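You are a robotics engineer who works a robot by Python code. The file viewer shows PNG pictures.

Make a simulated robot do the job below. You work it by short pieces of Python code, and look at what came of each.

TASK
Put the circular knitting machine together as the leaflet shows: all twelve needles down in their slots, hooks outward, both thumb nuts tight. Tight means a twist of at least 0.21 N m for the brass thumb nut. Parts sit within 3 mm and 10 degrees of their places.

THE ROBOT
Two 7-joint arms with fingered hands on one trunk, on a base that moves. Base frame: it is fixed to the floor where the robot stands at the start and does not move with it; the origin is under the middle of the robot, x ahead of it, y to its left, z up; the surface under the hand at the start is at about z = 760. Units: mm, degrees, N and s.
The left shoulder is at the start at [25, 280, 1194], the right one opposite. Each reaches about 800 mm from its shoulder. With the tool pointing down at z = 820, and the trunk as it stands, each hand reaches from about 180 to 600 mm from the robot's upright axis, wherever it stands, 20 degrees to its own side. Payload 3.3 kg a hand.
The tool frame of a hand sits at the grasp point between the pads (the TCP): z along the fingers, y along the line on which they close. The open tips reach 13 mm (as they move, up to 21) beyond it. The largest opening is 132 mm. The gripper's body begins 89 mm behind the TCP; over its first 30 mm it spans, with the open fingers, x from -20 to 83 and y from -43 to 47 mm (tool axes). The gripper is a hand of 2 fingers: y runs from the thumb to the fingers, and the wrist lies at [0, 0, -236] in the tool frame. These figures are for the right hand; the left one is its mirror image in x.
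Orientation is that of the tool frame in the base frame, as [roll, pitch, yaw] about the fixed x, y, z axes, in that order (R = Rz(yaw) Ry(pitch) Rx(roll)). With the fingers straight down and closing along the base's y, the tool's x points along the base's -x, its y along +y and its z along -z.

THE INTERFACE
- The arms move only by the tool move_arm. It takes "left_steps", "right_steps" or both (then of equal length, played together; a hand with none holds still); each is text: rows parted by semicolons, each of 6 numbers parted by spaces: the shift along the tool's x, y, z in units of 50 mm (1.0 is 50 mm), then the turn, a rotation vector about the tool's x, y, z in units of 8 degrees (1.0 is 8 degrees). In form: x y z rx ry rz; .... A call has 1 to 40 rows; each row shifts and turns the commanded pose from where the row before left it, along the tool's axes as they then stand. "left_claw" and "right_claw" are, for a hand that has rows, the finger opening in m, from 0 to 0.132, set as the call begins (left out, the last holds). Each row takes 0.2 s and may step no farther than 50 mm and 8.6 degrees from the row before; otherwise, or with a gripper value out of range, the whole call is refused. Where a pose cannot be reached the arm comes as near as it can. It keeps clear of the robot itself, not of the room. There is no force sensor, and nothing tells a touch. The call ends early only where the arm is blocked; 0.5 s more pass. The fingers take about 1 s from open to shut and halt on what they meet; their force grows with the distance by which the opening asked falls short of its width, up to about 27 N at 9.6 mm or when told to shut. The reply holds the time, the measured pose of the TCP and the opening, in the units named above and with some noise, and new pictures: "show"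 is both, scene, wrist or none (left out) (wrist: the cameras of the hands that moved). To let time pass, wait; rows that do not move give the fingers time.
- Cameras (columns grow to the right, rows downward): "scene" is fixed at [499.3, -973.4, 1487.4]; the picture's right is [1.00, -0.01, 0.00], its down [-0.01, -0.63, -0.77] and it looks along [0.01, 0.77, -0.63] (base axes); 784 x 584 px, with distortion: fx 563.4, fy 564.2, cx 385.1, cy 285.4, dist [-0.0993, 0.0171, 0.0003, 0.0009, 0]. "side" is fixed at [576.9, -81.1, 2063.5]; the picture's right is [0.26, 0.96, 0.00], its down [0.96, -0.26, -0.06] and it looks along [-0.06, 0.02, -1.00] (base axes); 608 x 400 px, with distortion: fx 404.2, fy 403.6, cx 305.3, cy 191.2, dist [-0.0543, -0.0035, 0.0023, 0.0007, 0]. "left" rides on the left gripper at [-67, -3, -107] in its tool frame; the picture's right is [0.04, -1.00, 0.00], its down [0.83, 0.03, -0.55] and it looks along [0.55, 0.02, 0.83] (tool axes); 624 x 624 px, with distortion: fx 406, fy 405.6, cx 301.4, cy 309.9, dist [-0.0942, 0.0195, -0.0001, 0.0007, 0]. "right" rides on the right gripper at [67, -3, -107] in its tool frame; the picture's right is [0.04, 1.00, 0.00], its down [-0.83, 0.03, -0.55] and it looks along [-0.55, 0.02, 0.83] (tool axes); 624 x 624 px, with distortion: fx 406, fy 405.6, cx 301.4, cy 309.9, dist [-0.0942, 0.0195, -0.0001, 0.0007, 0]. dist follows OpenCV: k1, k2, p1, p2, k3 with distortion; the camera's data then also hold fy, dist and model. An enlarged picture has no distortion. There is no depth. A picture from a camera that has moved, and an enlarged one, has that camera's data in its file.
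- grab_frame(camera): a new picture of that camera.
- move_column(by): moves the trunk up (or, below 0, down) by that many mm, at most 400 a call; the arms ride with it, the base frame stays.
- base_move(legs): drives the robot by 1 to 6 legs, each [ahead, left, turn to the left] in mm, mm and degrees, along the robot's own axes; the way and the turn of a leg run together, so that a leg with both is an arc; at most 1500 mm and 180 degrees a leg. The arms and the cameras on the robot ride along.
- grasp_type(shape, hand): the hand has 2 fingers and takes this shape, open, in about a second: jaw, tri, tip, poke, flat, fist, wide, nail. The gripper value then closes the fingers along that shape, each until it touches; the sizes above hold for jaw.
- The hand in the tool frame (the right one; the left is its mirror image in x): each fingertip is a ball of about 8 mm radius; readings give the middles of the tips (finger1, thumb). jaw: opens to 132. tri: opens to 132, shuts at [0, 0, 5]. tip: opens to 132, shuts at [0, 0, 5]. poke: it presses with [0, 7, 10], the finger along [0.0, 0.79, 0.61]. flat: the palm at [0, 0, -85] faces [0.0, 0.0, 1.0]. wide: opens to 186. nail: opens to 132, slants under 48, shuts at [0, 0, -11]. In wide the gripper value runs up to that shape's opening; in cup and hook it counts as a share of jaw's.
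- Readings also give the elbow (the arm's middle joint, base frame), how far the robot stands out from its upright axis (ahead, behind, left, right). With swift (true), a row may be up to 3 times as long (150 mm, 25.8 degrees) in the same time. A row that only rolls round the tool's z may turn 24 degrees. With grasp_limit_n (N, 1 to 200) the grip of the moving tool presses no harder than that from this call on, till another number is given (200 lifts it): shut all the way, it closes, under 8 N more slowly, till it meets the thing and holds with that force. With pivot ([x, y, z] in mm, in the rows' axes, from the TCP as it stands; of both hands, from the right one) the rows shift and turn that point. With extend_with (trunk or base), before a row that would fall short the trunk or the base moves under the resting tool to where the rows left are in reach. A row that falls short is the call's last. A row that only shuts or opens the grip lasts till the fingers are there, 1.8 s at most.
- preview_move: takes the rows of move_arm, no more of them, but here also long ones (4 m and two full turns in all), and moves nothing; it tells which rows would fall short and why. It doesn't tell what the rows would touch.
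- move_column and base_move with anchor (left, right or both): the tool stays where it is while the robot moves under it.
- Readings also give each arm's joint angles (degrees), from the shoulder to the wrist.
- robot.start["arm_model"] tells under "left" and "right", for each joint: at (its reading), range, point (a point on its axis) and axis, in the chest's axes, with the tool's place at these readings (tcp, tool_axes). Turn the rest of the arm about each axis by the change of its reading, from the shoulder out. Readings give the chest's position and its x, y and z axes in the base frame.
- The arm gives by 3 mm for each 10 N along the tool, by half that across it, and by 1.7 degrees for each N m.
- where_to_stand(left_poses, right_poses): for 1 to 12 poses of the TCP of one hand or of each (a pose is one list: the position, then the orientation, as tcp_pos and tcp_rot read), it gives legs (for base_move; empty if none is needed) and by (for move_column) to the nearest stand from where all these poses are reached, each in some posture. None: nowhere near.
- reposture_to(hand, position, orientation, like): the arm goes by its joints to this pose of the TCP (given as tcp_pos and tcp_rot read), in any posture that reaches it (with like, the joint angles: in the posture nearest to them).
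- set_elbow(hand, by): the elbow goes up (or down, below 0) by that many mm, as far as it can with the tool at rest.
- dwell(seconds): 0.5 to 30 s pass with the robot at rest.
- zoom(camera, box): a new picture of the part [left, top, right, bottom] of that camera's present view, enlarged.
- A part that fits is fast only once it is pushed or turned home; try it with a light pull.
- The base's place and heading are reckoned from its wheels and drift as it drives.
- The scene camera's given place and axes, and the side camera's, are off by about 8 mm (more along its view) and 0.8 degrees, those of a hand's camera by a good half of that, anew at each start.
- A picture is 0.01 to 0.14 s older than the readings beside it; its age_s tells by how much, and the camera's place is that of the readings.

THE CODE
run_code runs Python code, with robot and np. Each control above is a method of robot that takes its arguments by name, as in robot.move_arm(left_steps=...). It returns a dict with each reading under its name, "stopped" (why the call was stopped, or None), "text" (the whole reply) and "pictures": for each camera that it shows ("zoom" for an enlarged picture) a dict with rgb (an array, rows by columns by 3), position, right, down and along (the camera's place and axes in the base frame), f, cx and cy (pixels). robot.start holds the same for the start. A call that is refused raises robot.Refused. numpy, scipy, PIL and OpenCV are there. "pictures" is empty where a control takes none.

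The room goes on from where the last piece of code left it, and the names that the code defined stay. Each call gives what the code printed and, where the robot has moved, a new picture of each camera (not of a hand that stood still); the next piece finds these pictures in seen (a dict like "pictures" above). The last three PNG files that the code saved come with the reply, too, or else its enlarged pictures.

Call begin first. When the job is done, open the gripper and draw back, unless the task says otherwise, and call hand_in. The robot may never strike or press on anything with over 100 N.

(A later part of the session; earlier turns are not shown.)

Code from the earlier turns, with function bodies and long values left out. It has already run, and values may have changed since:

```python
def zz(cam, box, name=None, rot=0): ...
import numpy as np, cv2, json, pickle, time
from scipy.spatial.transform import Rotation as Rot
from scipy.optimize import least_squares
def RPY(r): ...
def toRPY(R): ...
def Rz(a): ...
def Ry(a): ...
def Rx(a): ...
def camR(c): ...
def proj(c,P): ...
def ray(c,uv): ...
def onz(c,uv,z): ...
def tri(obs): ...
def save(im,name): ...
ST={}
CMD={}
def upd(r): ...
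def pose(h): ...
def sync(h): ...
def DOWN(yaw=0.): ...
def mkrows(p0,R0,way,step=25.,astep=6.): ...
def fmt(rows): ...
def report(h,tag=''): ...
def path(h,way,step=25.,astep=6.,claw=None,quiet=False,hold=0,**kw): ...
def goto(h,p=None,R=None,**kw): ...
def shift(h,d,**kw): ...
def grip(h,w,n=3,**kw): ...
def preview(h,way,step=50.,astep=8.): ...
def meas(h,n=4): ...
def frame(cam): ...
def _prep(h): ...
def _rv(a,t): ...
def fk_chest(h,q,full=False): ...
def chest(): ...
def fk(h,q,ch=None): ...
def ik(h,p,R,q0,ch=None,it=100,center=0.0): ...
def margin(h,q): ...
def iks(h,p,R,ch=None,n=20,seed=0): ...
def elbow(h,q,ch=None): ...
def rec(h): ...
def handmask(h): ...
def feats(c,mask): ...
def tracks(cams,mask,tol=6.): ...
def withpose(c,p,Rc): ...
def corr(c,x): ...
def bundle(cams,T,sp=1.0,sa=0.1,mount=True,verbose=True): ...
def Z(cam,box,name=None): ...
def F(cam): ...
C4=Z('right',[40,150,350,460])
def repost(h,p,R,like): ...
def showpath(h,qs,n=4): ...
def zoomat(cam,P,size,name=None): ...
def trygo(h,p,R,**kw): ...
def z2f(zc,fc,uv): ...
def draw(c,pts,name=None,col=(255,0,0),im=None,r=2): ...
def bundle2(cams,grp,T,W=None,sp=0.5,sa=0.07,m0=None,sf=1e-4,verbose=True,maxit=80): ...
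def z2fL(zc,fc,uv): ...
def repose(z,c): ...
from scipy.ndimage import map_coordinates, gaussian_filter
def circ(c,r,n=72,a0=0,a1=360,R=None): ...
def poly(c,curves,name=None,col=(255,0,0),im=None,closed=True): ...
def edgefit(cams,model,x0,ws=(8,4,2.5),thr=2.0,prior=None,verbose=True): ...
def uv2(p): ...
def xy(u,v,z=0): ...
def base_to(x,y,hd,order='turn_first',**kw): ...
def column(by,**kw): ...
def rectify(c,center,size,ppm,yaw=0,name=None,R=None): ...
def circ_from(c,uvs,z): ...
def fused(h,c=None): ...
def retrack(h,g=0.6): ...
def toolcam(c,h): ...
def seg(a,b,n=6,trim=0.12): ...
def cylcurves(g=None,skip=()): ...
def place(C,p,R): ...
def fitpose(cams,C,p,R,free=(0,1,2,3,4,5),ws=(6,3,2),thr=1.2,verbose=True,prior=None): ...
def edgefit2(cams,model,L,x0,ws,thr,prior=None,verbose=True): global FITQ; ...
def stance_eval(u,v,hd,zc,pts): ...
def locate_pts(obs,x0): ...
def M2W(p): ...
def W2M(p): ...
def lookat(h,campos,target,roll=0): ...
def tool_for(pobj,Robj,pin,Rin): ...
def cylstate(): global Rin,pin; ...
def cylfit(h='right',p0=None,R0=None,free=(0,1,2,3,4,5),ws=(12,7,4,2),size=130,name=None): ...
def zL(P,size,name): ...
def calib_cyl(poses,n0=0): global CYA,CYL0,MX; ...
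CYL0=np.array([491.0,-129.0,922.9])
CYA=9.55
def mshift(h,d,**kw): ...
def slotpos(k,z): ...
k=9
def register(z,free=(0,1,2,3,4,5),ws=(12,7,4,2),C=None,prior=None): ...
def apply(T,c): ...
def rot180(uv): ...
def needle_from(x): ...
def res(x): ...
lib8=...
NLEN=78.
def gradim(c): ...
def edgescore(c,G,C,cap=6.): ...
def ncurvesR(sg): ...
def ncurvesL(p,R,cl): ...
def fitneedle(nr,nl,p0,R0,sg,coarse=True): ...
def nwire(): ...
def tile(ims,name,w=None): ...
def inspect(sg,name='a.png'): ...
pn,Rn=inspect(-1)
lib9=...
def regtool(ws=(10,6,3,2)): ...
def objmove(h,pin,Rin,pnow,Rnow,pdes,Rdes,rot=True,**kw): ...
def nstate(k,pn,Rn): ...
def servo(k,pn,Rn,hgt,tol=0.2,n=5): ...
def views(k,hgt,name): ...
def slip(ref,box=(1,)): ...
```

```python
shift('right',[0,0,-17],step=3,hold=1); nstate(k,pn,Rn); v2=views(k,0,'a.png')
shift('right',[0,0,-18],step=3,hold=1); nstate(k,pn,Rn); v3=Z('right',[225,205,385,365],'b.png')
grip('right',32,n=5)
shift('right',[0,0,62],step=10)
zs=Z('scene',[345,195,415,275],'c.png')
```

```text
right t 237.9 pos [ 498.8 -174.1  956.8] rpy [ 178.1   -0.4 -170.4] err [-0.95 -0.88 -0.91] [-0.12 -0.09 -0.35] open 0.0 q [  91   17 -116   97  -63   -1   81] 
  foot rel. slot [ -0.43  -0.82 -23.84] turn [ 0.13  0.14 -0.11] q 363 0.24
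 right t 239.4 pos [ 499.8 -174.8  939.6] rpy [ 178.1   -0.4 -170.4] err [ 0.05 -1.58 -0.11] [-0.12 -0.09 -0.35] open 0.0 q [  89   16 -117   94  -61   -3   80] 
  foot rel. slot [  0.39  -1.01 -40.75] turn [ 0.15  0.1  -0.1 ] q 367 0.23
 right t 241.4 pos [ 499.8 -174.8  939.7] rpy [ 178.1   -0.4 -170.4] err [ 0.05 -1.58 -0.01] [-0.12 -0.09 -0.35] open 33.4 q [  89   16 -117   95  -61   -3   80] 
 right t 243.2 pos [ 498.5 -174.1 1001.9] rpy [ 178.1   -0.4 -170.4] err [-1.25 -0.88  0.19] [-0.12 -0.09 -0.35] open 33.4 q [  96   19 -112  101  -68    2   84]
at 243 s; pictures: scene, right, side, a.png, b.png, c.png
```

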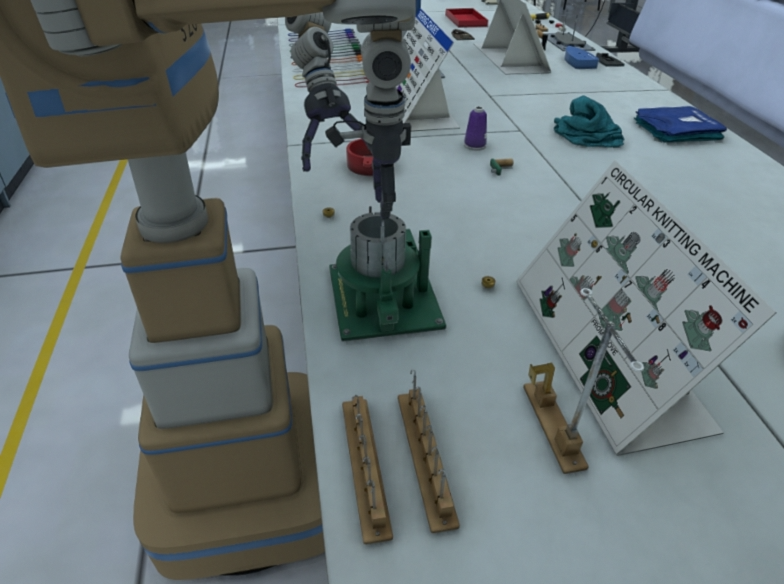

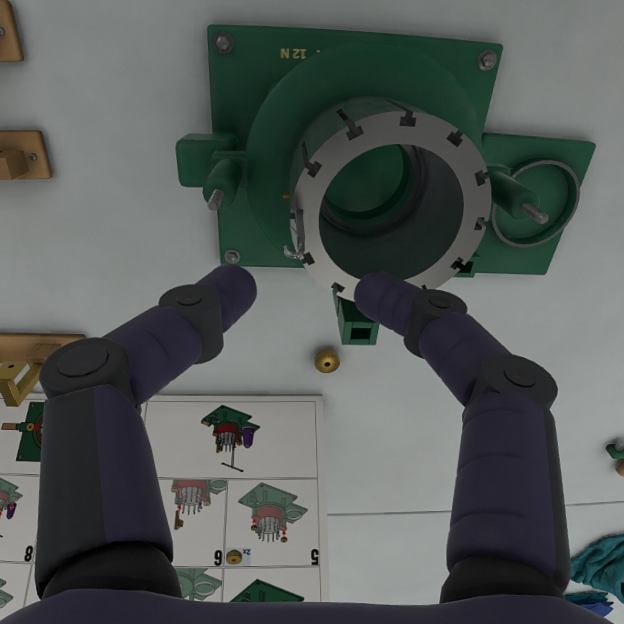

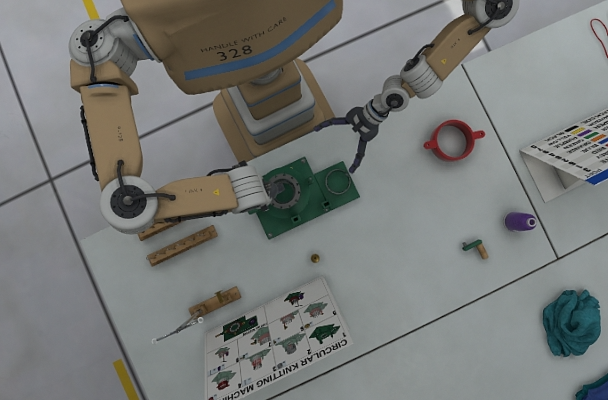

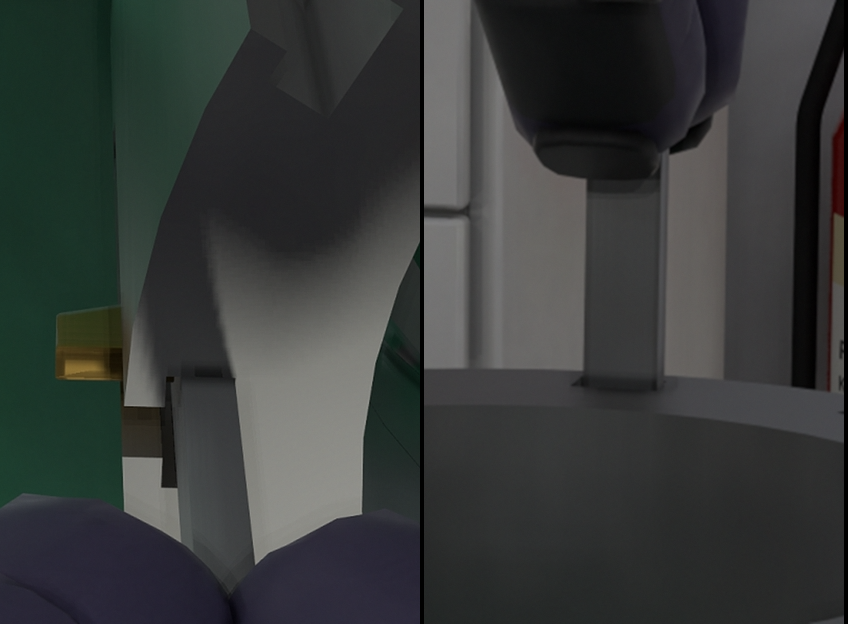

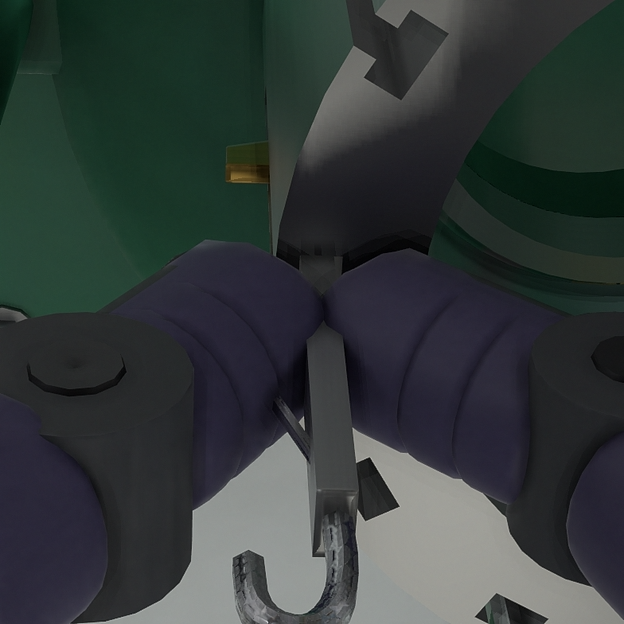

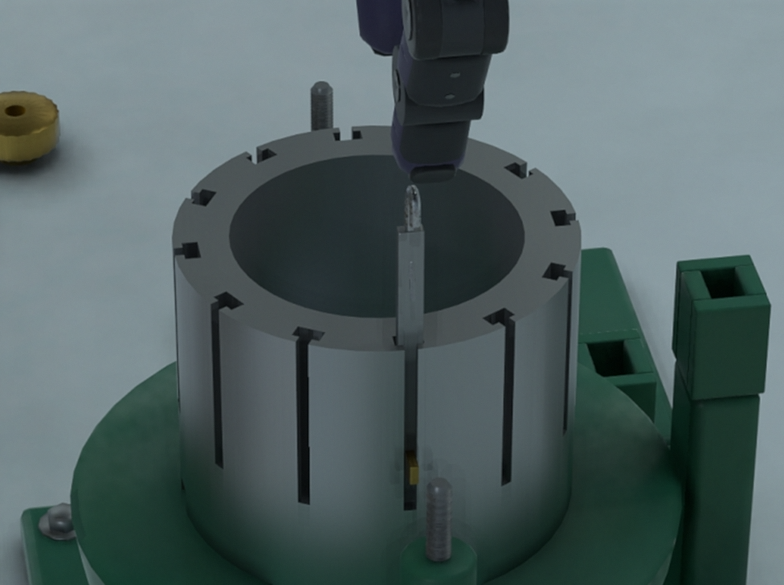

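```python
ys=[uv2(onz(C4,uv,790)) for uv in [(532,207),(447,206),(358,205),(273,204),(186,204),(97,204)]]; print(np.diff(np.array(ys)[:,1]),np.array(ys)[:,0])
zl=zoomat('left',CYL0+[0,0,10],130); TL,dL,qL=register(zl,free=(0,1,2),ws=(20,12,7,4,2)); zl=apply(TL,zl)
save(np.rot90(poly(zl,place(nwire(),slotpos(9,CYL0[2]-46.5),Rz(CYA+270)),closed=False),2),'b.png')
lib10=r'''
PITCH=35.
def rackpos(rack,i): return np.array([-80.2+92*rack,-287.3-PITCH*i,0])
def rackfit(sg,name=None,rx=3.5,ry=3.):
    """needle standing in the rack, between the open fingers: its place at pinch height in the tool frame"""
    z=toolcam(Z('right',[225,205,385,385]),'right'); p,R=fused('right'); G=gradim(z)
    Rh=np.array([[0,sg,0],[sg,0,0],[0,0,-1.]]).T; y=3*sg
    C=[seg([1.5,y,27],[1.5,y,77],40,0),seg([-1.5,y,27],[-1.5,y,77],40,0)]; CT=[seg([-1.2,y,NLEN],[1.2,y,NLEN],12,0)]
    zt=p[2]-846.0+NLEN; piv=np.array([0,0,zt-4.6])
    def pr(x):
        Rr=Rh@Rot.from_rotvec([0,x[2],0],degrees=True).as_matrix(); return np.array([x[0],x[1],4.6])-Rr@piv,Rr
    best=max((edgescore(z,G,place(C,*pr([0,b,t]))),b,t) for b in np.arange(-ry,ry+.01,0.1) for t in np.arange(-2.6,2.61,0.2))
    sc=[(edgescore(z,G,place(CT,*pr([a,best[1],best[2]])),cap=30),a) for a in np.arange(-rx,rx+.01,0.1)]; bx=max(sc)
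    x=[bx[1],best[1],best[2]]
    im=poly(z,place(nwire()[1:2]+[c[[0,-1]] for c in C],*pr(x)),closed=False)
    print('  rack fit x,y,tilt',np.round(x,2),'scores',round(best[0],1),round(bx[0],1),'tcp z',round(p[2],1))
    return np.array(x),im[:,200:440]
def approach(rack,i,sg):
    P=rackpos(rack,i); yaw=CYA+90*sg
    way=[(CMD['right'][0]*[1,1,0]+[0,0,max(CMD['right'][0][2],1010)],None),(M2W([P[0]*0.5,-200,1010]),Rot.from_matrix(np.array([CMD['right'][1],DOWN(yaw)])).mean().as_matrix() if abs(Rot.from_matrix(CMD['right'][1].T@DOWN(yaw)).magnitude())<2.9 else DOWN(CYA)),(M2W(P+[0,0,930]),DOWN(yaw)),(M2W(P+[0,0,880]),DOWN(yaw),15)]
    t=preview('right',way)
    if 'every row' not in t: print(t); return False
    path('right',way,claw=32,step=30,astep=8,quiet=True); retrack('right',0.6)
    goto('right',M2W(P+[0,0,827.5]),DOWN(yaw),step=10,hold=1); return True
def centre(sg):
    ims=[]
    for it in range(4):
        x,im=rackfit(sg); ims.append(im)
        if abs(x[0])<0.6 and abs(x[1]-0.6)<0.6: break
        if it==3: break
        shift('right',CMD['right'][1]@np.array([x[0],x[1]-0.6,0])*0.8,quiet=True,hold=1)
    return ims
def pinch_lift():
    grip('right',9,n=4,quiet=True); grip('right',0,n=5,grasp_limit_n=12,quiet=True); f=ST['right_fingertips']
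    mshift('right',[0,0,33],step=5,quiet=True); mshift('right',[0,0,85],step=20,quiet=True)
    f2=ST['right_fingertips']; print('  tips',f,f2); return f2[0][1]-f2[1][1]>12
'''
open('lib10.py','w').write(lib10); exec(lib10)
approach(0,1,-1); ims=centre(-1); tile(ims,'a.png')
```

```text
[-33.58 -35.07 -33.41 -34.22 -34.97] [383.04 383.19 383.38 383.53 384.13 384.75]
 right t 249.4 pos [ 464.1 -460.1  827.2] rpy [-179.9   -0.2   99.5] err [-1.28  0.04 -0.3 ] [ 0.18  0.13 -0.05] open 33.3 q [  72   61 -122   96  -42  -14  125] 
  rack fit x,y,tilt [ 2.2 -2.8  0.6] scores 5.5 12.4 tcp z 826.4
  rack fit x,y,tilt [ 3.  -0.9  1.4] scores 5.0 14.6 tcp z 827.2
  rack fit x,y,tilt [1.2 0.2 2. ] scores 4.8 14.4 tcp z 828.2
  rack fit x,y,tilt [0.7 0.2 1.8] scores 4.7 13.3 tcp z 826.3
at 251 s; pictures: scene, right, side, b.png, a.png
```

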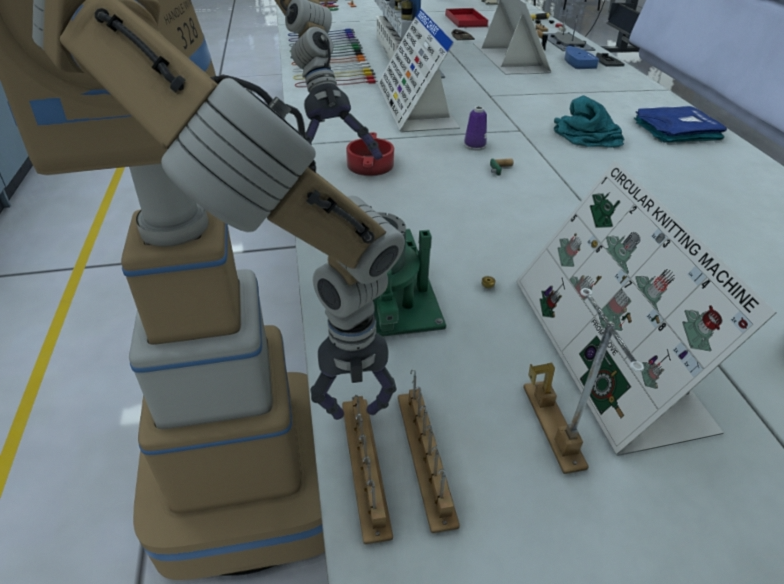

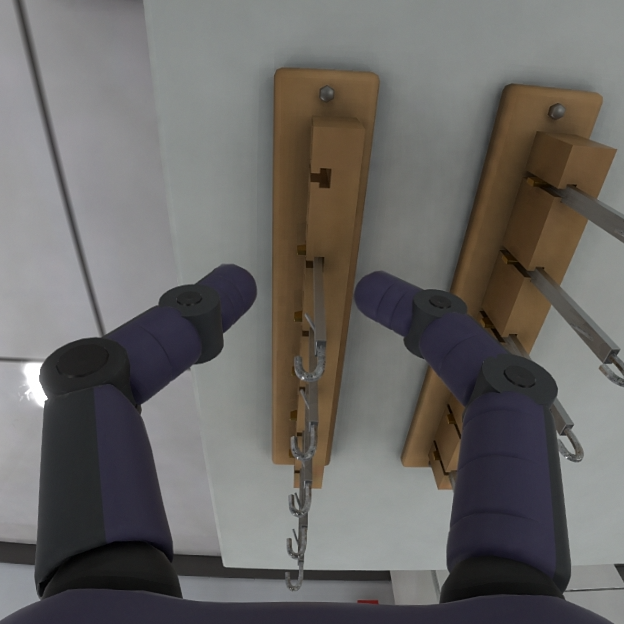

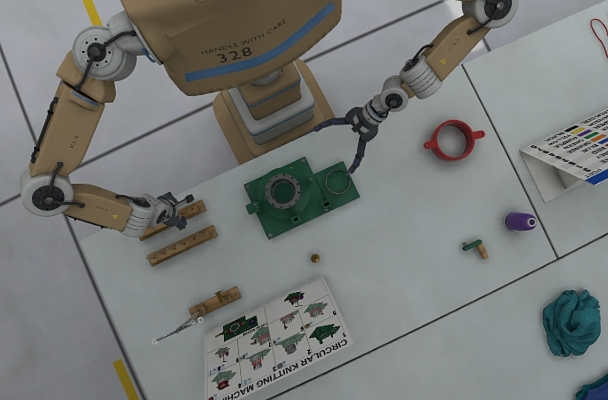

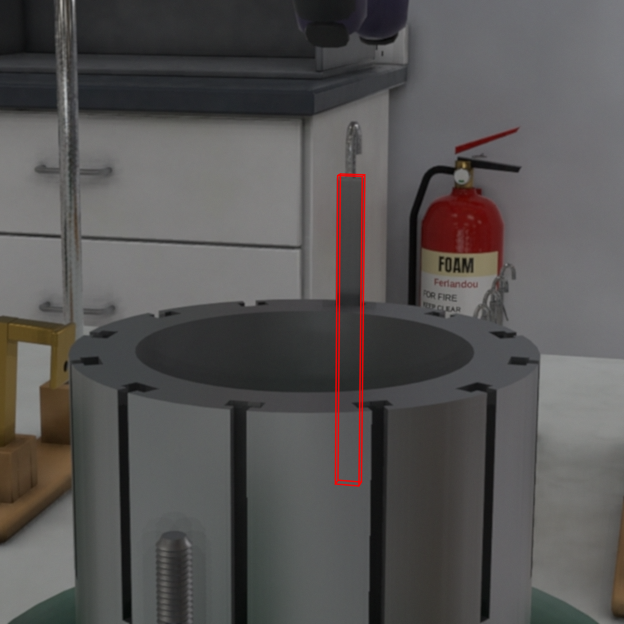

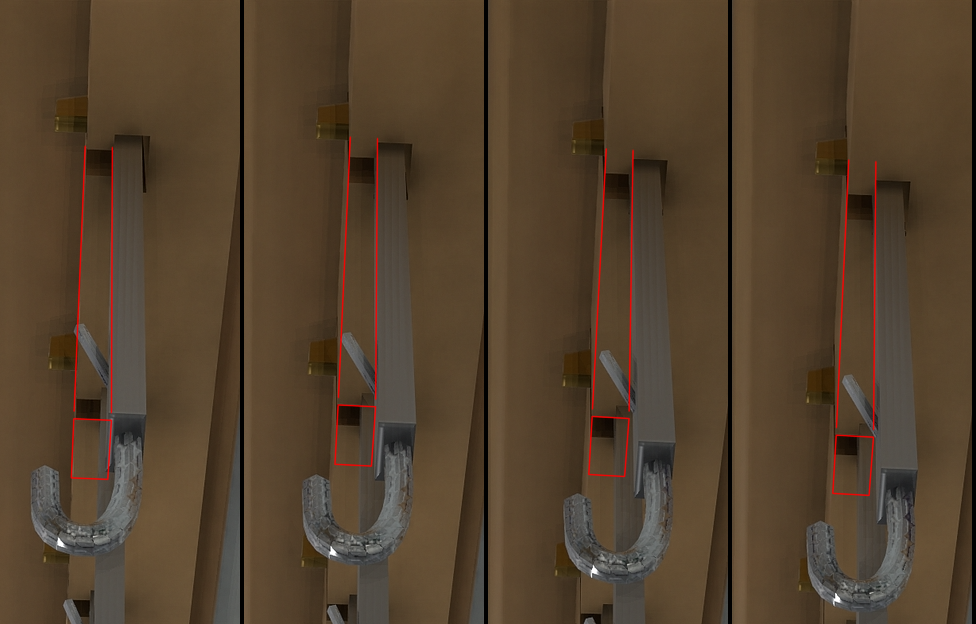

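```python
lib11=r'''
PITCH=34.
def rackfit(sg,name=None,rx=7,ry=6.):
    z=toolcam(Z('right',[225,205,385,385]),'right'); p,R=fused('right'); G=gradim(z)
    f=gaussian_filter(z['rgb'].astype(float),(1,1,0)); ch=np.clip((f[...,0]-f[...,2])/(f.sum(2)+1)/0.12,0,1); lum=f.mean(2)
    Rh=np.array([[0,sg,0],[sg,0,0],[0,0,-1.]]).T; y=3*sg
    line=lambda x,z0=29,z1=76:seg([x,y,z0],[x,y,z1],40,0)
    Cin=np.concatenate([line(1.2),line(0),line(-1.2)]); Cout=np.concatenate([line(1.9,29,58),line(-1.9)])
    C=[line(1.5),line(-1.5)]
    zt=p[2]-846.0+NLEN; piv=np.array([0,0,zt-4.6])
    def pr(x):
        Rr=Rh@Rot.from_rotvec([0,x[2],0],degrees=True).as_matrix(); return np.array([x[0],x[1],4.6])-Rr@piv,Rr
    def samp(im,P,x):
        pp,Rr=pr(x); uv=proj(z,pp+P@Rr.T); return map_coordinates(im,[uv[:,1],uv[:,0]],order=1,mode='nearest').mean()
    def lat(x0,bs,ts): return max((samp(ch,Cout,[x0,b,t])-samp(ch,Cin,[x0,b,t]),b,t) for b in bs for t in ts)
    best=lat(0,np.arange(-ry,ry+.01,0.2),np.arange(-2.8,2.81,0.4))
    Ta=np.concatenate([seg([-1.1,y,NLEN-d],[1.1,y,NLEN-d],8,0) for d in(0.6,1.2,2,3)]); Tb=np.concatenate([seg([-1.1,y-sg*d,NLEN],[1.1,y-sg*d,NLEN],8,0) for d in(0.5,0.8,1.1)])
    bx=max((abs(samp(lum,Ta,[a,best[1],best[2]])-samp(lum,Tb,[a,best[1],best[2]]))*(1-samp(ch,Ta,[a,best[1],best[2]]))*(1 if samp(lum,Ta,[a,best[1],best[2]])>samp(lum,Tb,[a,best[1],best[2]]) else 0.3),a) for a in np.arange(-rx,rx+.01,0.1))
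    best=lat(bx[1],best[1]+np.arange(-.5,.51,0.1),best[2]+np.arange(-1,1.01,0.2))
    x=[bx[1],best[1],best[2]]
    im=poly(z,place(nwire()[1:2]+[c[[0,-1]] for c in C],*pr(x)),closed=False)
    print('  rack fit x,y,tilt',np.round(x,2),'scores',round(best[0],2),round(bx[0],1),'tcp z',round(p[2],1))
    return np.array(x),im[:,200:440]
'''
open('lib11.py','w').write(lib11); exec(lib11)
x,im=rackfit(-1); save(im,'a.png')
```

```text
rack fit x,y,tilt [-3.2  3.4  0.8] scores 0.34 16.6 tcp z 826.3
at 251 s; pictures: a.png
```

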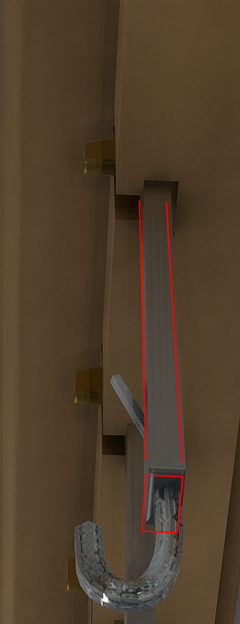

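```python
src=open('lib11.py').read().replace("""    x=[bx[1],best[1],best[2]]
""","""    CT=[seg([-1.1,y,NLEN],[1.1,y,NLEN],12,0)]
    b2=max((edgescore(z,G,place(C,*pr([bx[1],best[1]+b,best[2]+t]))),best[1]+b,best[2]+t) for b in np.arange(-.9,.91,0.1) for t in np.arange(-1.6,1.61,0.2))
    a2=max((edgescore(z,G,place(CT,*pr([bx[1]+a,b2[1],b2[2]])),cap=30),bx[1]+a) for a in np.arange(-1,1.01,0.1))
    x=[a2[1],b2[1],b2[2]]
""")
open('lib11.py','w').write(src); exec(src)
ims=centre(-1); tile(ims,'a.png')
```

```text
rack fit x,y,tilt [-2.5  3.8  1.2] scores 0.34 17.9 tcp z 826.3
  rack fit x,y,tilt [-1.3  1.9  1. ] scores 0.33 18.2 tcp z 827.7
  rack fit x,y,tilt [-0.  -0.3  1. ] scores 0.32 24.6 tcp z 827.7
  rack fit x,y,tilt [0.2 1.  1. ] scores 0.32 19.9 tcp z 828.2
at 253 s; pictures: scene, right, side, a.png
```

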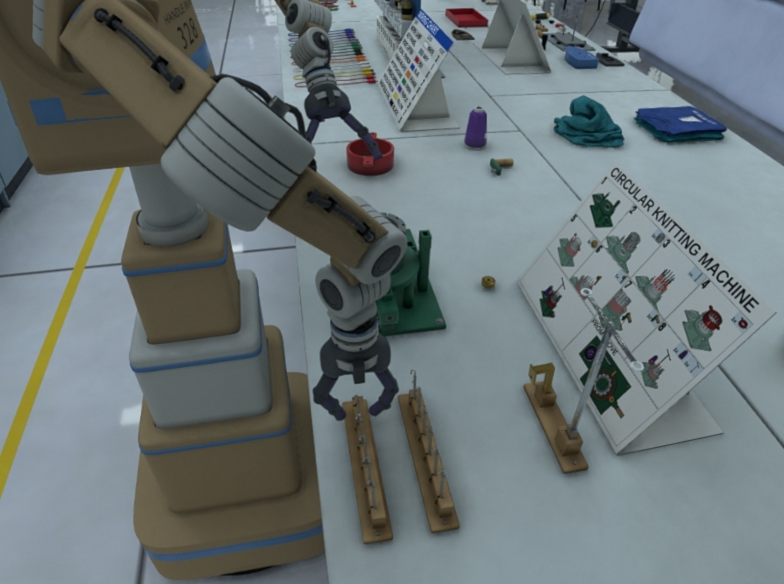

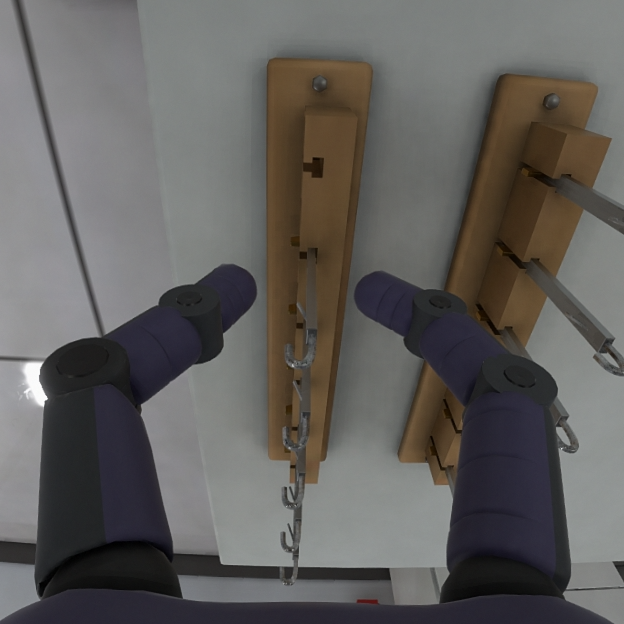

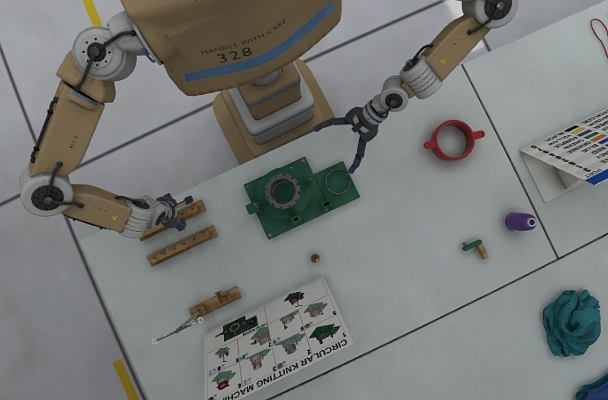

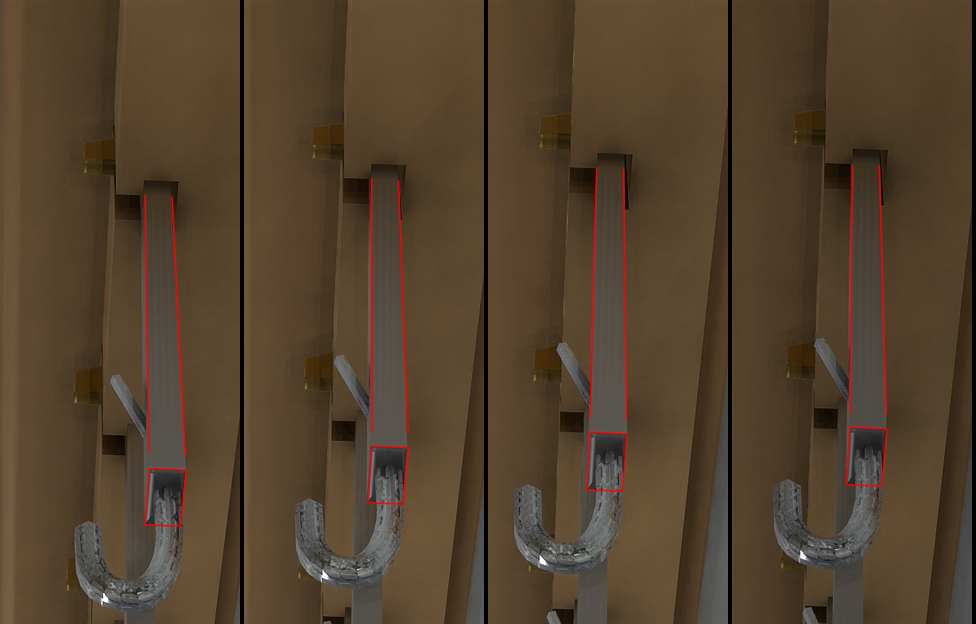

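```python
def to_inspect(sg):
    y0=CYA+90*sg
    way=[(CMD['right'][0]*[1,1,0]+[0,0,1000],None),(M2W([-10,-170,1035]),DOWN(CYA+30*sg)),(M2W([0,-25,1035]),DOWN(CYA))]
    t=preview('right',way)
    if 'every row' not in t: print(t); return False
    path('right',way,step=25,astep=7,hold=1); retrack('right',0.6); return True
print(pinch_lift())
to_inspect(-1); pn,Rn=inspect(-1,'a.png')
```

```text
tips [[-0.3, 7.6, 4.5], [-0.9, -5.8, 3.2]] [[0.6, 6.5, 6.2], [0.4, -7.5, 3.7]]
True
 right t 263.8 pos [ 492.8 -155.2 1033.2] rpy [-179.9    0.2 -170.5] err [-2.35 -1.55 -1.8 ] [-0.07 -0.21 -0.05] open 0.5 q [ 104   13 -112  102  -69    8   90] 
needle x [ 0.73 -0.48 -3.58  0.22 -2.38 -0.28] (66, 88, 51, 58, 0.26) foot in tool [ 0.28 -2.33 61.03] reg [ 1.72 -0.47 -0.36] [ 2.14 -1.37  1.66]
at 264 s; pictures: scene, right, side, a.png
```

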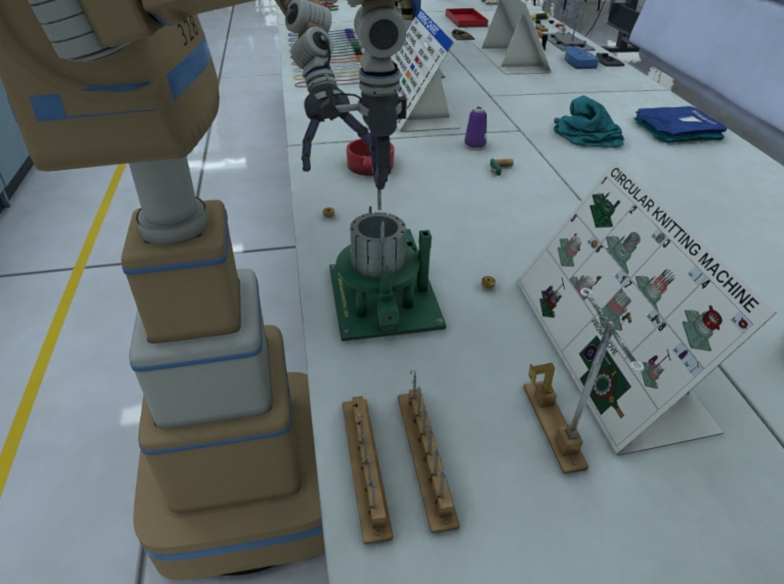

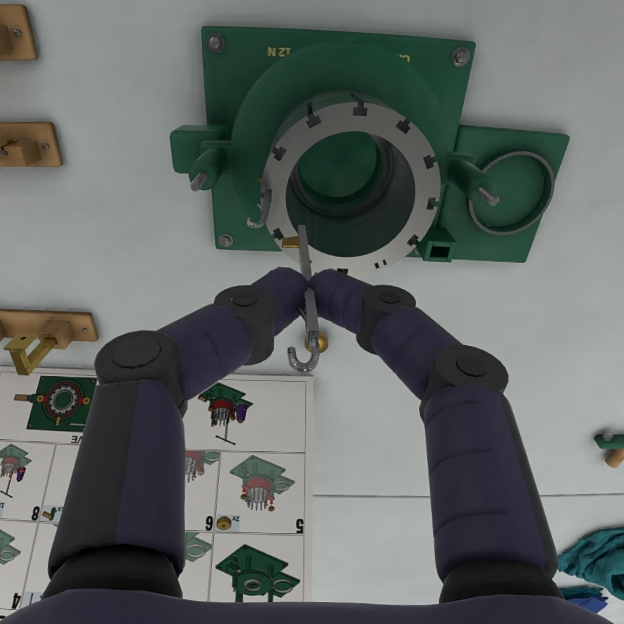

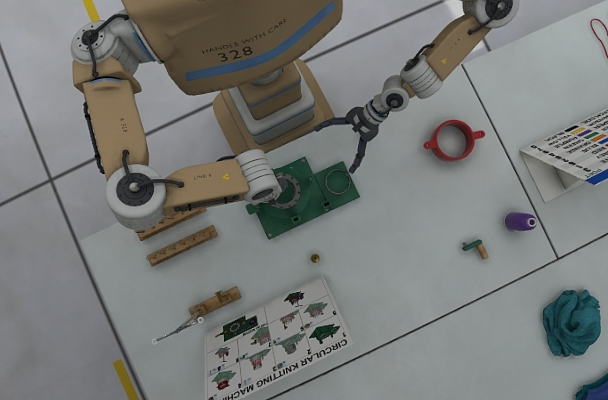

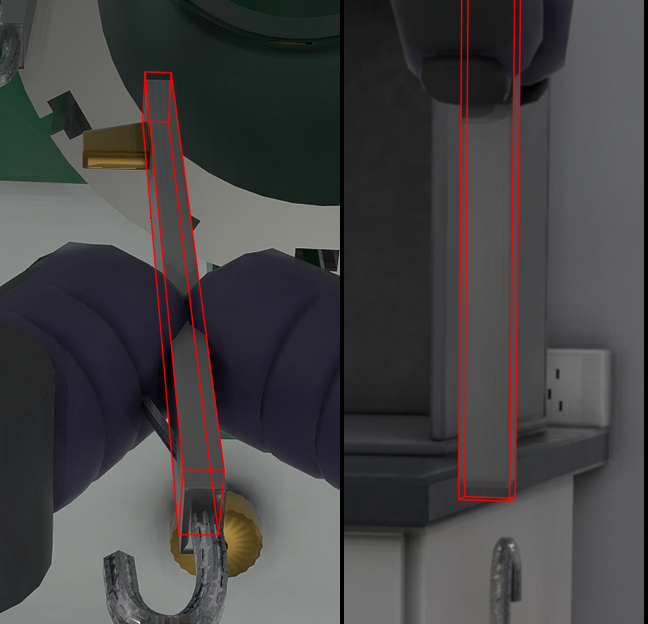

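```python
src=open('lib8.py').read().replace("""            s3=search(nl,GL,CL[2:],2,np.arange(-4*f,4.01*f,0.15),5,[0])
""","""            def sz(d):
                y=x.copy(); y[2]+=d; q=pr(y)
                return edgescore(nl,GL,place(CL[2:],*q),10)+edgescore(nr,GR,place(CR[5:6],*q),10)+1.5*edgescore(nr,GR,place(CR[6:],*q),10)
            x[2]+=max((sz(d),d) for d in np.arange(-3.5*f,3.51*f,0.12))[1]
""")
open('lib8.py','w').write(src); exec(src)
INS=[22,-10,1050]
def to_inspect(sg):
    way=[(CMD['right'][0]*[1,1,0]+[0,0,1000],None),(M2W([0,-170,1045]),DOWN(CYA+30*sg)),(M2W(INS),DOWN(CYA))]
    t=preview('right',way)
    if 'every row' not in t: print(t); return False
    path('right',way,step=25,astep=7,hold=1); retrack('right',0.6); return True
goto('right',M2W(INS),hold=1); pn,Rn=inspect(-1,'a.png')
```

```text
right t 264.8 pos [ 514.5 -133.6 1052.8] rpy [-179.9    0.2 -170.5] err [0.15 1.61 2.8 ] [ 0.01 -0.05 -0.03] open 0.5 q [ 106    9 -113   94  -69   14   87] 
needle x [ 0.63 -0.41 -1.4   0.23 -2.45 -0.31] (84, 88, 58, 58, 0.28) foot in tool [ 0.21 -2.29 58.85] reg [ 1.15 -0.1  -0.59] [ 2.09 -1.56  1.7 ]
at 265 s; pictures: scene, right, side, a.png
```

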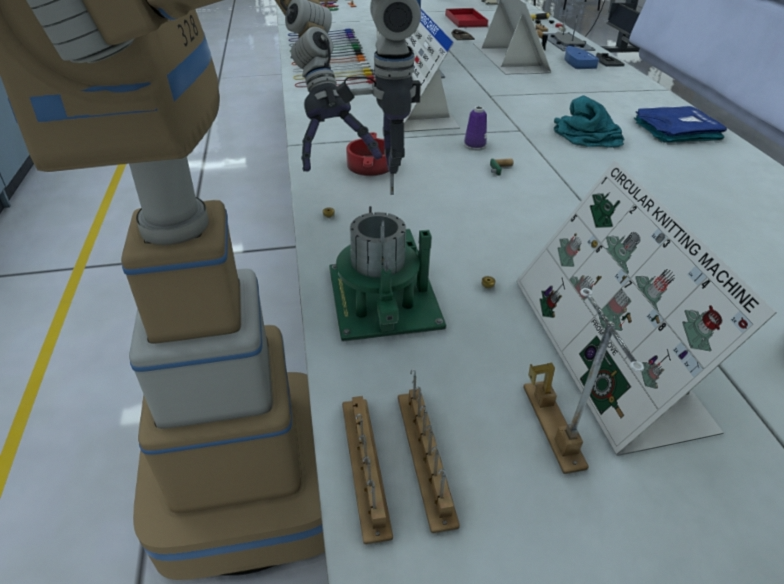

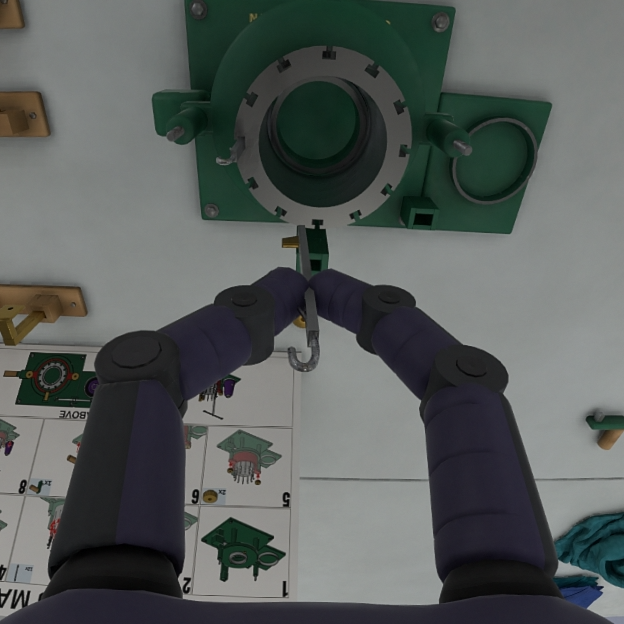

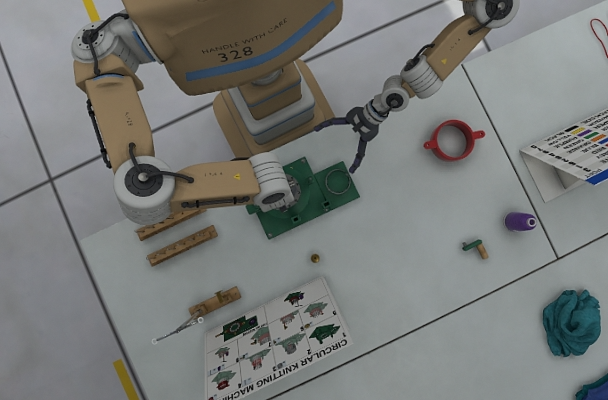

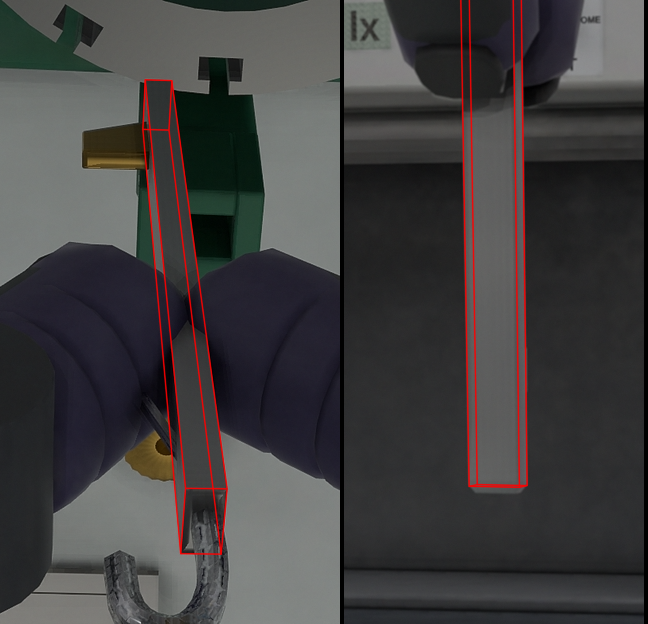

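```python
lib12=r'''
def slipz(pn,Rn,sg):
    z=toolcam(Z('right',[225,205,385,365]),'right'); G=gradim(z); CR=ncurvesR(sg)
    b=max((edgescore(z,G,place(CR[3:5],pn+Rn@[d,0,0],Rn),8),d) for d in np.arange(-1.2,1.21,0.1))
    s=max((edgescore(z,G,place(CR[6:],pn+Rn@[b[1],0,d],Rn),30),d) for d in np.arange(-2,9,0.1))
    return round(s[1],2),round(b[1],2),round(s[0],1)
def over_slot(k,pn,Rn):
    Rk=Rz(CYA+30*k); p,R=tool_for(slotpos(k,985),Rk,pn,Rn); p2,_=tool_for(slotpos(k,CYL0[2]+9),Rk,pn,Rn)
    Rm=Rot.from_matrix(np.array([CMD['right'][1],R])).mean().as_matrix()
    way=[((CMD['right'][0]+p)/2,Rm),(p,R),(p2,R,12)]
    t=preview('right',way)
    if 'every row' not in t: print(t); return False
    path('right',way,astep=7,hold=1); return True
def insert(k,pn,Rn,sg,name='b.png'):
    if not over_slot(k,pn,Rn): return False
    for attempt in range(2):
        if not servo(k,pn,Rn,3.0,tol=0.3,n=6): print('servo poor'); views(k,3,name); return False
        s0=slipz(pn,Rn,sg); zr0=Z('right',[260,195,350,285])
        shift('right',[0,0,-9],step=1.5,hold=1,quiet=True)
        p,R,e,a=nstate(k,pn,Rn); s1=slipz(pn,Rn,sg); print('  slip',s0,s1)
        zr1=Z('right',[260,195,350,285])
        if abs(s1[0]-s0[0])>0.9 or e[2]>-4.3 or abs(s0[0])>1: print('not in'); views(k,0,name); return False
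        break
    shift('right',[0,0,-16]-Rz(CYA+30*k)@[e[0],e[1],0]*0.5,step=3,hold=1,quiet=True); p,R,e,a=nstate(k,pn,Rn); s2=slipz(pn,Rn,sg)
    if abs(s2[0]-s0[0])>1.2: print('stuck',s2); views(k,0,name); return False
    depth=min(42.,pn[2]-17.)
    shift('right',np.array([0,0,-depth-e[2]])-Rz(CYA+30*k)@[e[0],e[1],0]*0.5,step=3,hold=1,quiet=True); p,R,e,a=nstate(k,pn,Rn); s3=slipz(pn,Rn,sg); print('  slip',s2,s3)
    if abs(s3[0]-s0[0])>2: print('stuck',s3); views(k,0,name); return False
    grip('right',32,n=5,quiet=True); shift('right',[0,0,50],step=10,quiet=True); shift('right',[0,0,30],step=15,quiet=True)
    zl=zoomat('left',CYL0+[0,0,5],130)
    tile([zr0['rgb'][::2,150:470:2].repeat(2,0).repeat(2,1),zr1['rgb'][:,150:470],np.rot90(zl['rgb'],2)],name); return True
'''
open('lib12.py','w').write(lib12); exec(lib12)
print(insert(10,pn,Rn,-1))
```

```text
right t 267.5 pos [ 519.8 -163.4  992.4] rpy [ 177.6   -0.3 -140.4] err [-0.7   0.63  1.61] [-0.09  0.03 -0.27] open 0.5 q [ 101   13 -122   93  -59   10   52] 
  foot rel. slot [-0.5  -0.64 10.35] turn [-0.05 -0.09 -0.13] q 388 0.22
  foot rel. slot [-0.48 -0.81  3.72] turn [-0.08 -0.07 -0.14] q 370 0.2
  foot rel. slot [0.67 0.49 2.08] turn [-0.01 -0.1  -0.18] q 365 0.24
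  foot rel. slot [-0.03  1.    5.03] turn [ 4.48 -3.06 -0.37] q 174 0.48
  foot rel. slot [ 0.75 -1.1   1.19] turn [-4.6   2.85  0.26] q 374 0.25
  foot rel. slot [-0.28  1.03 -1.17] turn [ 2.6   1.17 -0.8 ] q 210 0.69
  foot rel. slot [ 0.24 -0.01  7.21] turn [-2.81 -0.85  1.14] q 381 0.24
  foot rel. slot [-0.52 -0.28 -1.71] turn [-2.87 -0.81  1.14] q 356 0.24
  slip (np.float64(0.0), np.float64(-0.3), np.float64(20.7)) (np.float64(0.0), np.float64(-0.3), np.float64(19.4))
not in
False
at 273 s; pictures: scene, right, side, b.png
```

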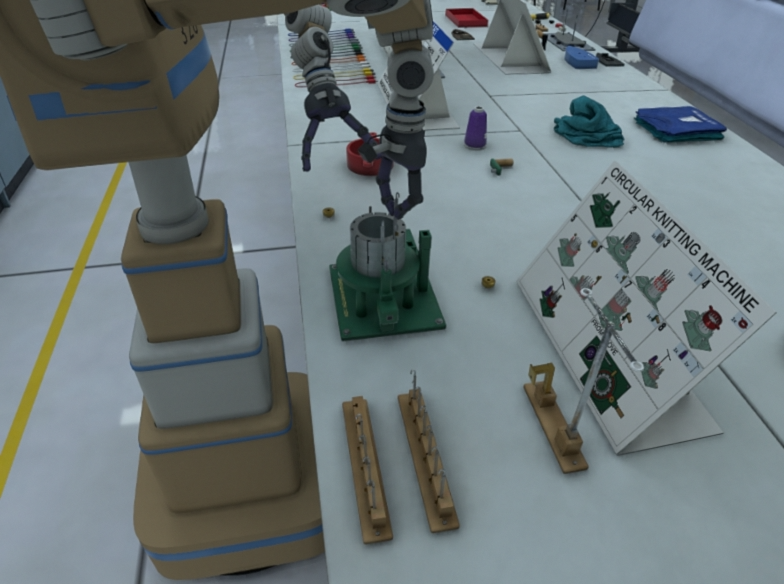

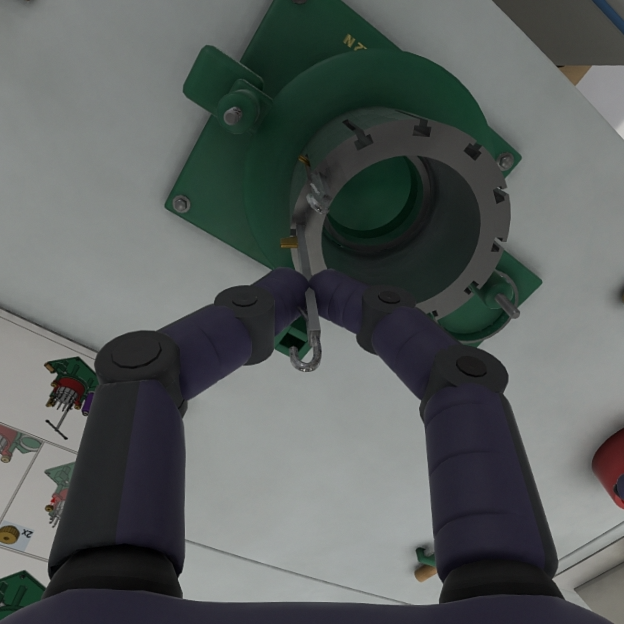

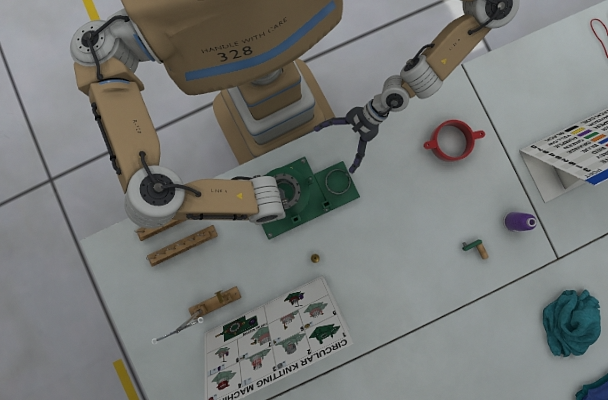

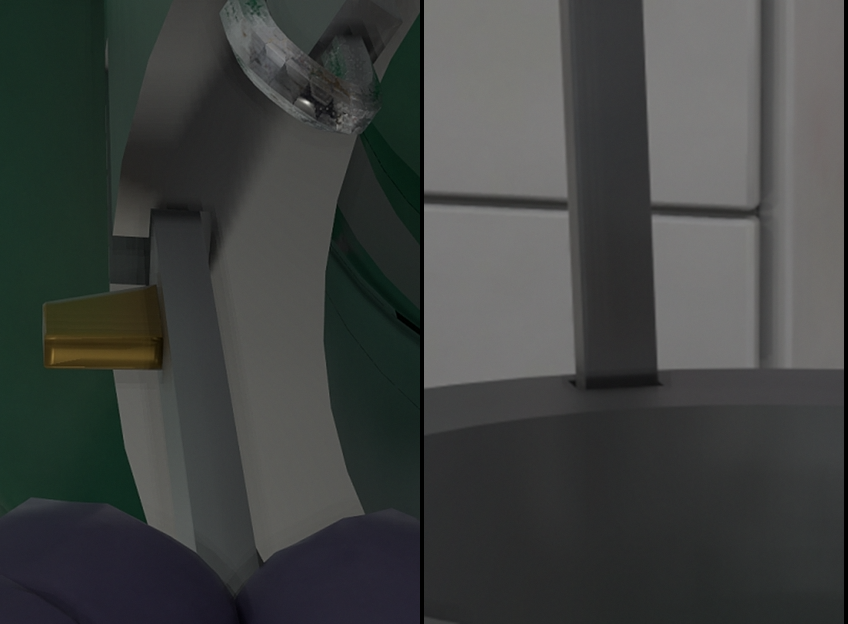

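```python
lib13=r'''
def register(z,free=(0,1,2,3,4,5),ws=None,C=None,prior=None,minfrac=0.6):
    C=C or cylcurves(); best=None
    for st in [(0,0,0),(2,0,0),(-2,0,0),(0,2,0),(0,-2,0),(0,0,2.5),(0,0,-2.5),(3,3,0),(-3,3,0),(3,-3,0),(-3,-3,0)]:
        p,R=fitpose([z],C,CYL0+st,Rz(CYA),free=(0,1,2),ws=(22,13,7,4),verbose=False,prior=[3,3,2])
        p,R=fitpose([z],C,p,R,free=free,ws=(4,2.5,2),verbose=False,prior=np.array([3,3,3,.3,.3,.3])[list(free)])
        if best is None or FITQ[0]>best[2][0]: best=(p,R,FITQ)
        if FITQ[0]>minfrac*FITQ[1] and FITQ[2]<0.33: best=(p,R,FITQ); break
    else:
        if best[2][0]<0.5*best[2][1] or best[2][2]>0.36: save(poly(z,place(C,best[0],best[1]),closed=False),'bad.png'); raise RuntimeError('cylinder fit failed %s'%(best[2],))
    p,R,q=best; Rr=Rz(CYA)@R.T
    if Rot.from_matrix(Rr).magnitude()>np.radians(1.0): raise RuntimeError('cylinder fit turned')
    return (CYL0-Rr@p,Rr),p-CYL0,q
def servo(k,pn,Rn,hgt,tol=0.3,n=7):
    for i in range(n):
        p,R,e,a=nstate(k,pn,Rn)
        if np.abs(e[:2]).max()<tol and abs(e[2]-hgt)<1.0 and np.abs(a).max()<0.6: return True
        if i==n-1: break
        g=1 if i==0 else 0.7; tgt=slotpos(k,CYL0[2]+hgt)
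        objmove('right',pn,Rn,p,R,p+g*(tgt-p),Rz(CYA+30*k),rot=np.abs(a).max()>0.4,step=5,quiet=True,hold=1)
    return np.abs(e[:2]).max()<2*tol and abs(e[2]-hgt)<1.3 and np.abs(a).max()<0.8
def finish(k,pn,Rn,sg,s0,name='b.png',extra=[]):
    p,R,e,a=nstate(k,pn,Rn)
    shift('right',[0,0,-22-e[2]]-Rz(CYA+30*k)@[e[0],e[1],0]*0.5,step=3,hold=1,quiet=True); p,R,e,a=nstate(k,pn,Rn); s2=slipz(pn,Rn,sg)
    if abs(s2[0]-s0[0])>1.2: print('stuck',s2); views(k,0,name); return False
    depth=min(42.,pn[2]-17.)
    shift('right',np.array([0,0,-depth-e[2]])-Rz(CYA+30*k)@[e[0],e[1],0]*0.5,step=3,hold=1,quiet=True); s3=slipz(pn,Rn,sg); print('  slip',np.array(s2),np.array(s3))
    if abs(s3[0]-s0[0])>2: print('stuck',s3); views(k,0,name); return False
    grip('right',32,n=5,quiet=True); shift('right',[0,0,50],step=10,quiet=True); shift('right',[0,0,30],step=15,quiet=True)
    zl=zoomat('left',CYL0+[0,0,5],130)
    tile(extra+[np.rot90(zl['rgb'],2)],name); return True
def insert(k,pn,Rn,sg,name='b.png'):
    if not over_slot(k,pn,Rn): return False
    if not servo(k,pn,Rn,3.0): print('servo poor'); views(k,3,name); return False
    s0=slipz(pn,Rn,sg)
    if abs(s0[0])>1: print('moved in the grip',s0); views(k,3,name); return False
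    shift('right',[0,0,-9.5],step=1.5,hold=1,quiet=True)
    p,R,e,a=nstate(k,pn,Rn); s1=slipz(pn,Rn,sg); print('  slip',np.array(s0),np.array(s1)); zr1=Z('right',[260,195,350,285])
    if abs(s1[0]-s0[0])>0.9 or e[2]>-4.3: print('not in'); views(k,0,name); return False
    return finish(k,pn,Rn,sg,s0,name,[zr1['rgb'][:,150:470]])
'''
open('lib13.py','w').write(lib13); exec(lib13)
k=10
p,R,e,a=nstate(k,pn,Rn)
objmove('right',pn,Rn,p,R,slotpos(k,CYL0[2]-2.5),Rz(CYA+30*k),astep=0.7,hold=1)
nstate(k,pn,Rn); print(slipz(pn,Rn,-1))
shift('right',[0,0,-4],step=1.5,hold=1); nstate(k,pn,Rn); print(slipz(pn,Rn,-1)); views(k,0,'a.png');
```

```text
foot rel. slot [-0.52 -0.28 -1.69] turn [-2.84 -0.82  1.14] q 361 0.25
 right t 274.6 pos [ 521.1 -164.   980.6] rpy [ 177.8   -0.2 -140.2] err [0.48 0.24 2.82] [-0.29  0.19  0.17] open 0.4 q [  99   13 -122   92  -58    8   51] 
  foot rel. slot [ 0.13 -0.46 -3.07] turn [ 0.06 -0.31 -0.01] q 357 0.24
(np.float64(-0.1), np.float64(-0.2), np.float64(17.0))
 right t 275.6 pos [ 520.4 -165.   974.4] rpy [ 177.8   -0.2 -140.2] err [-0.22 -0.76  0.62] [-0.29  0.19  0.17] open 0.4 q [  98   13 -122   92  -58    8   51] 
  foot rel. slot [ 0.39 -0.76 -6.82] turn [ 0.07 -0.31 -0.  ] q 358 0.25
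(np.float64(-0.3), np.float64(-0.1), np.float64(14.7))
at 276 s; pictures: scene, right, side, a.png
```

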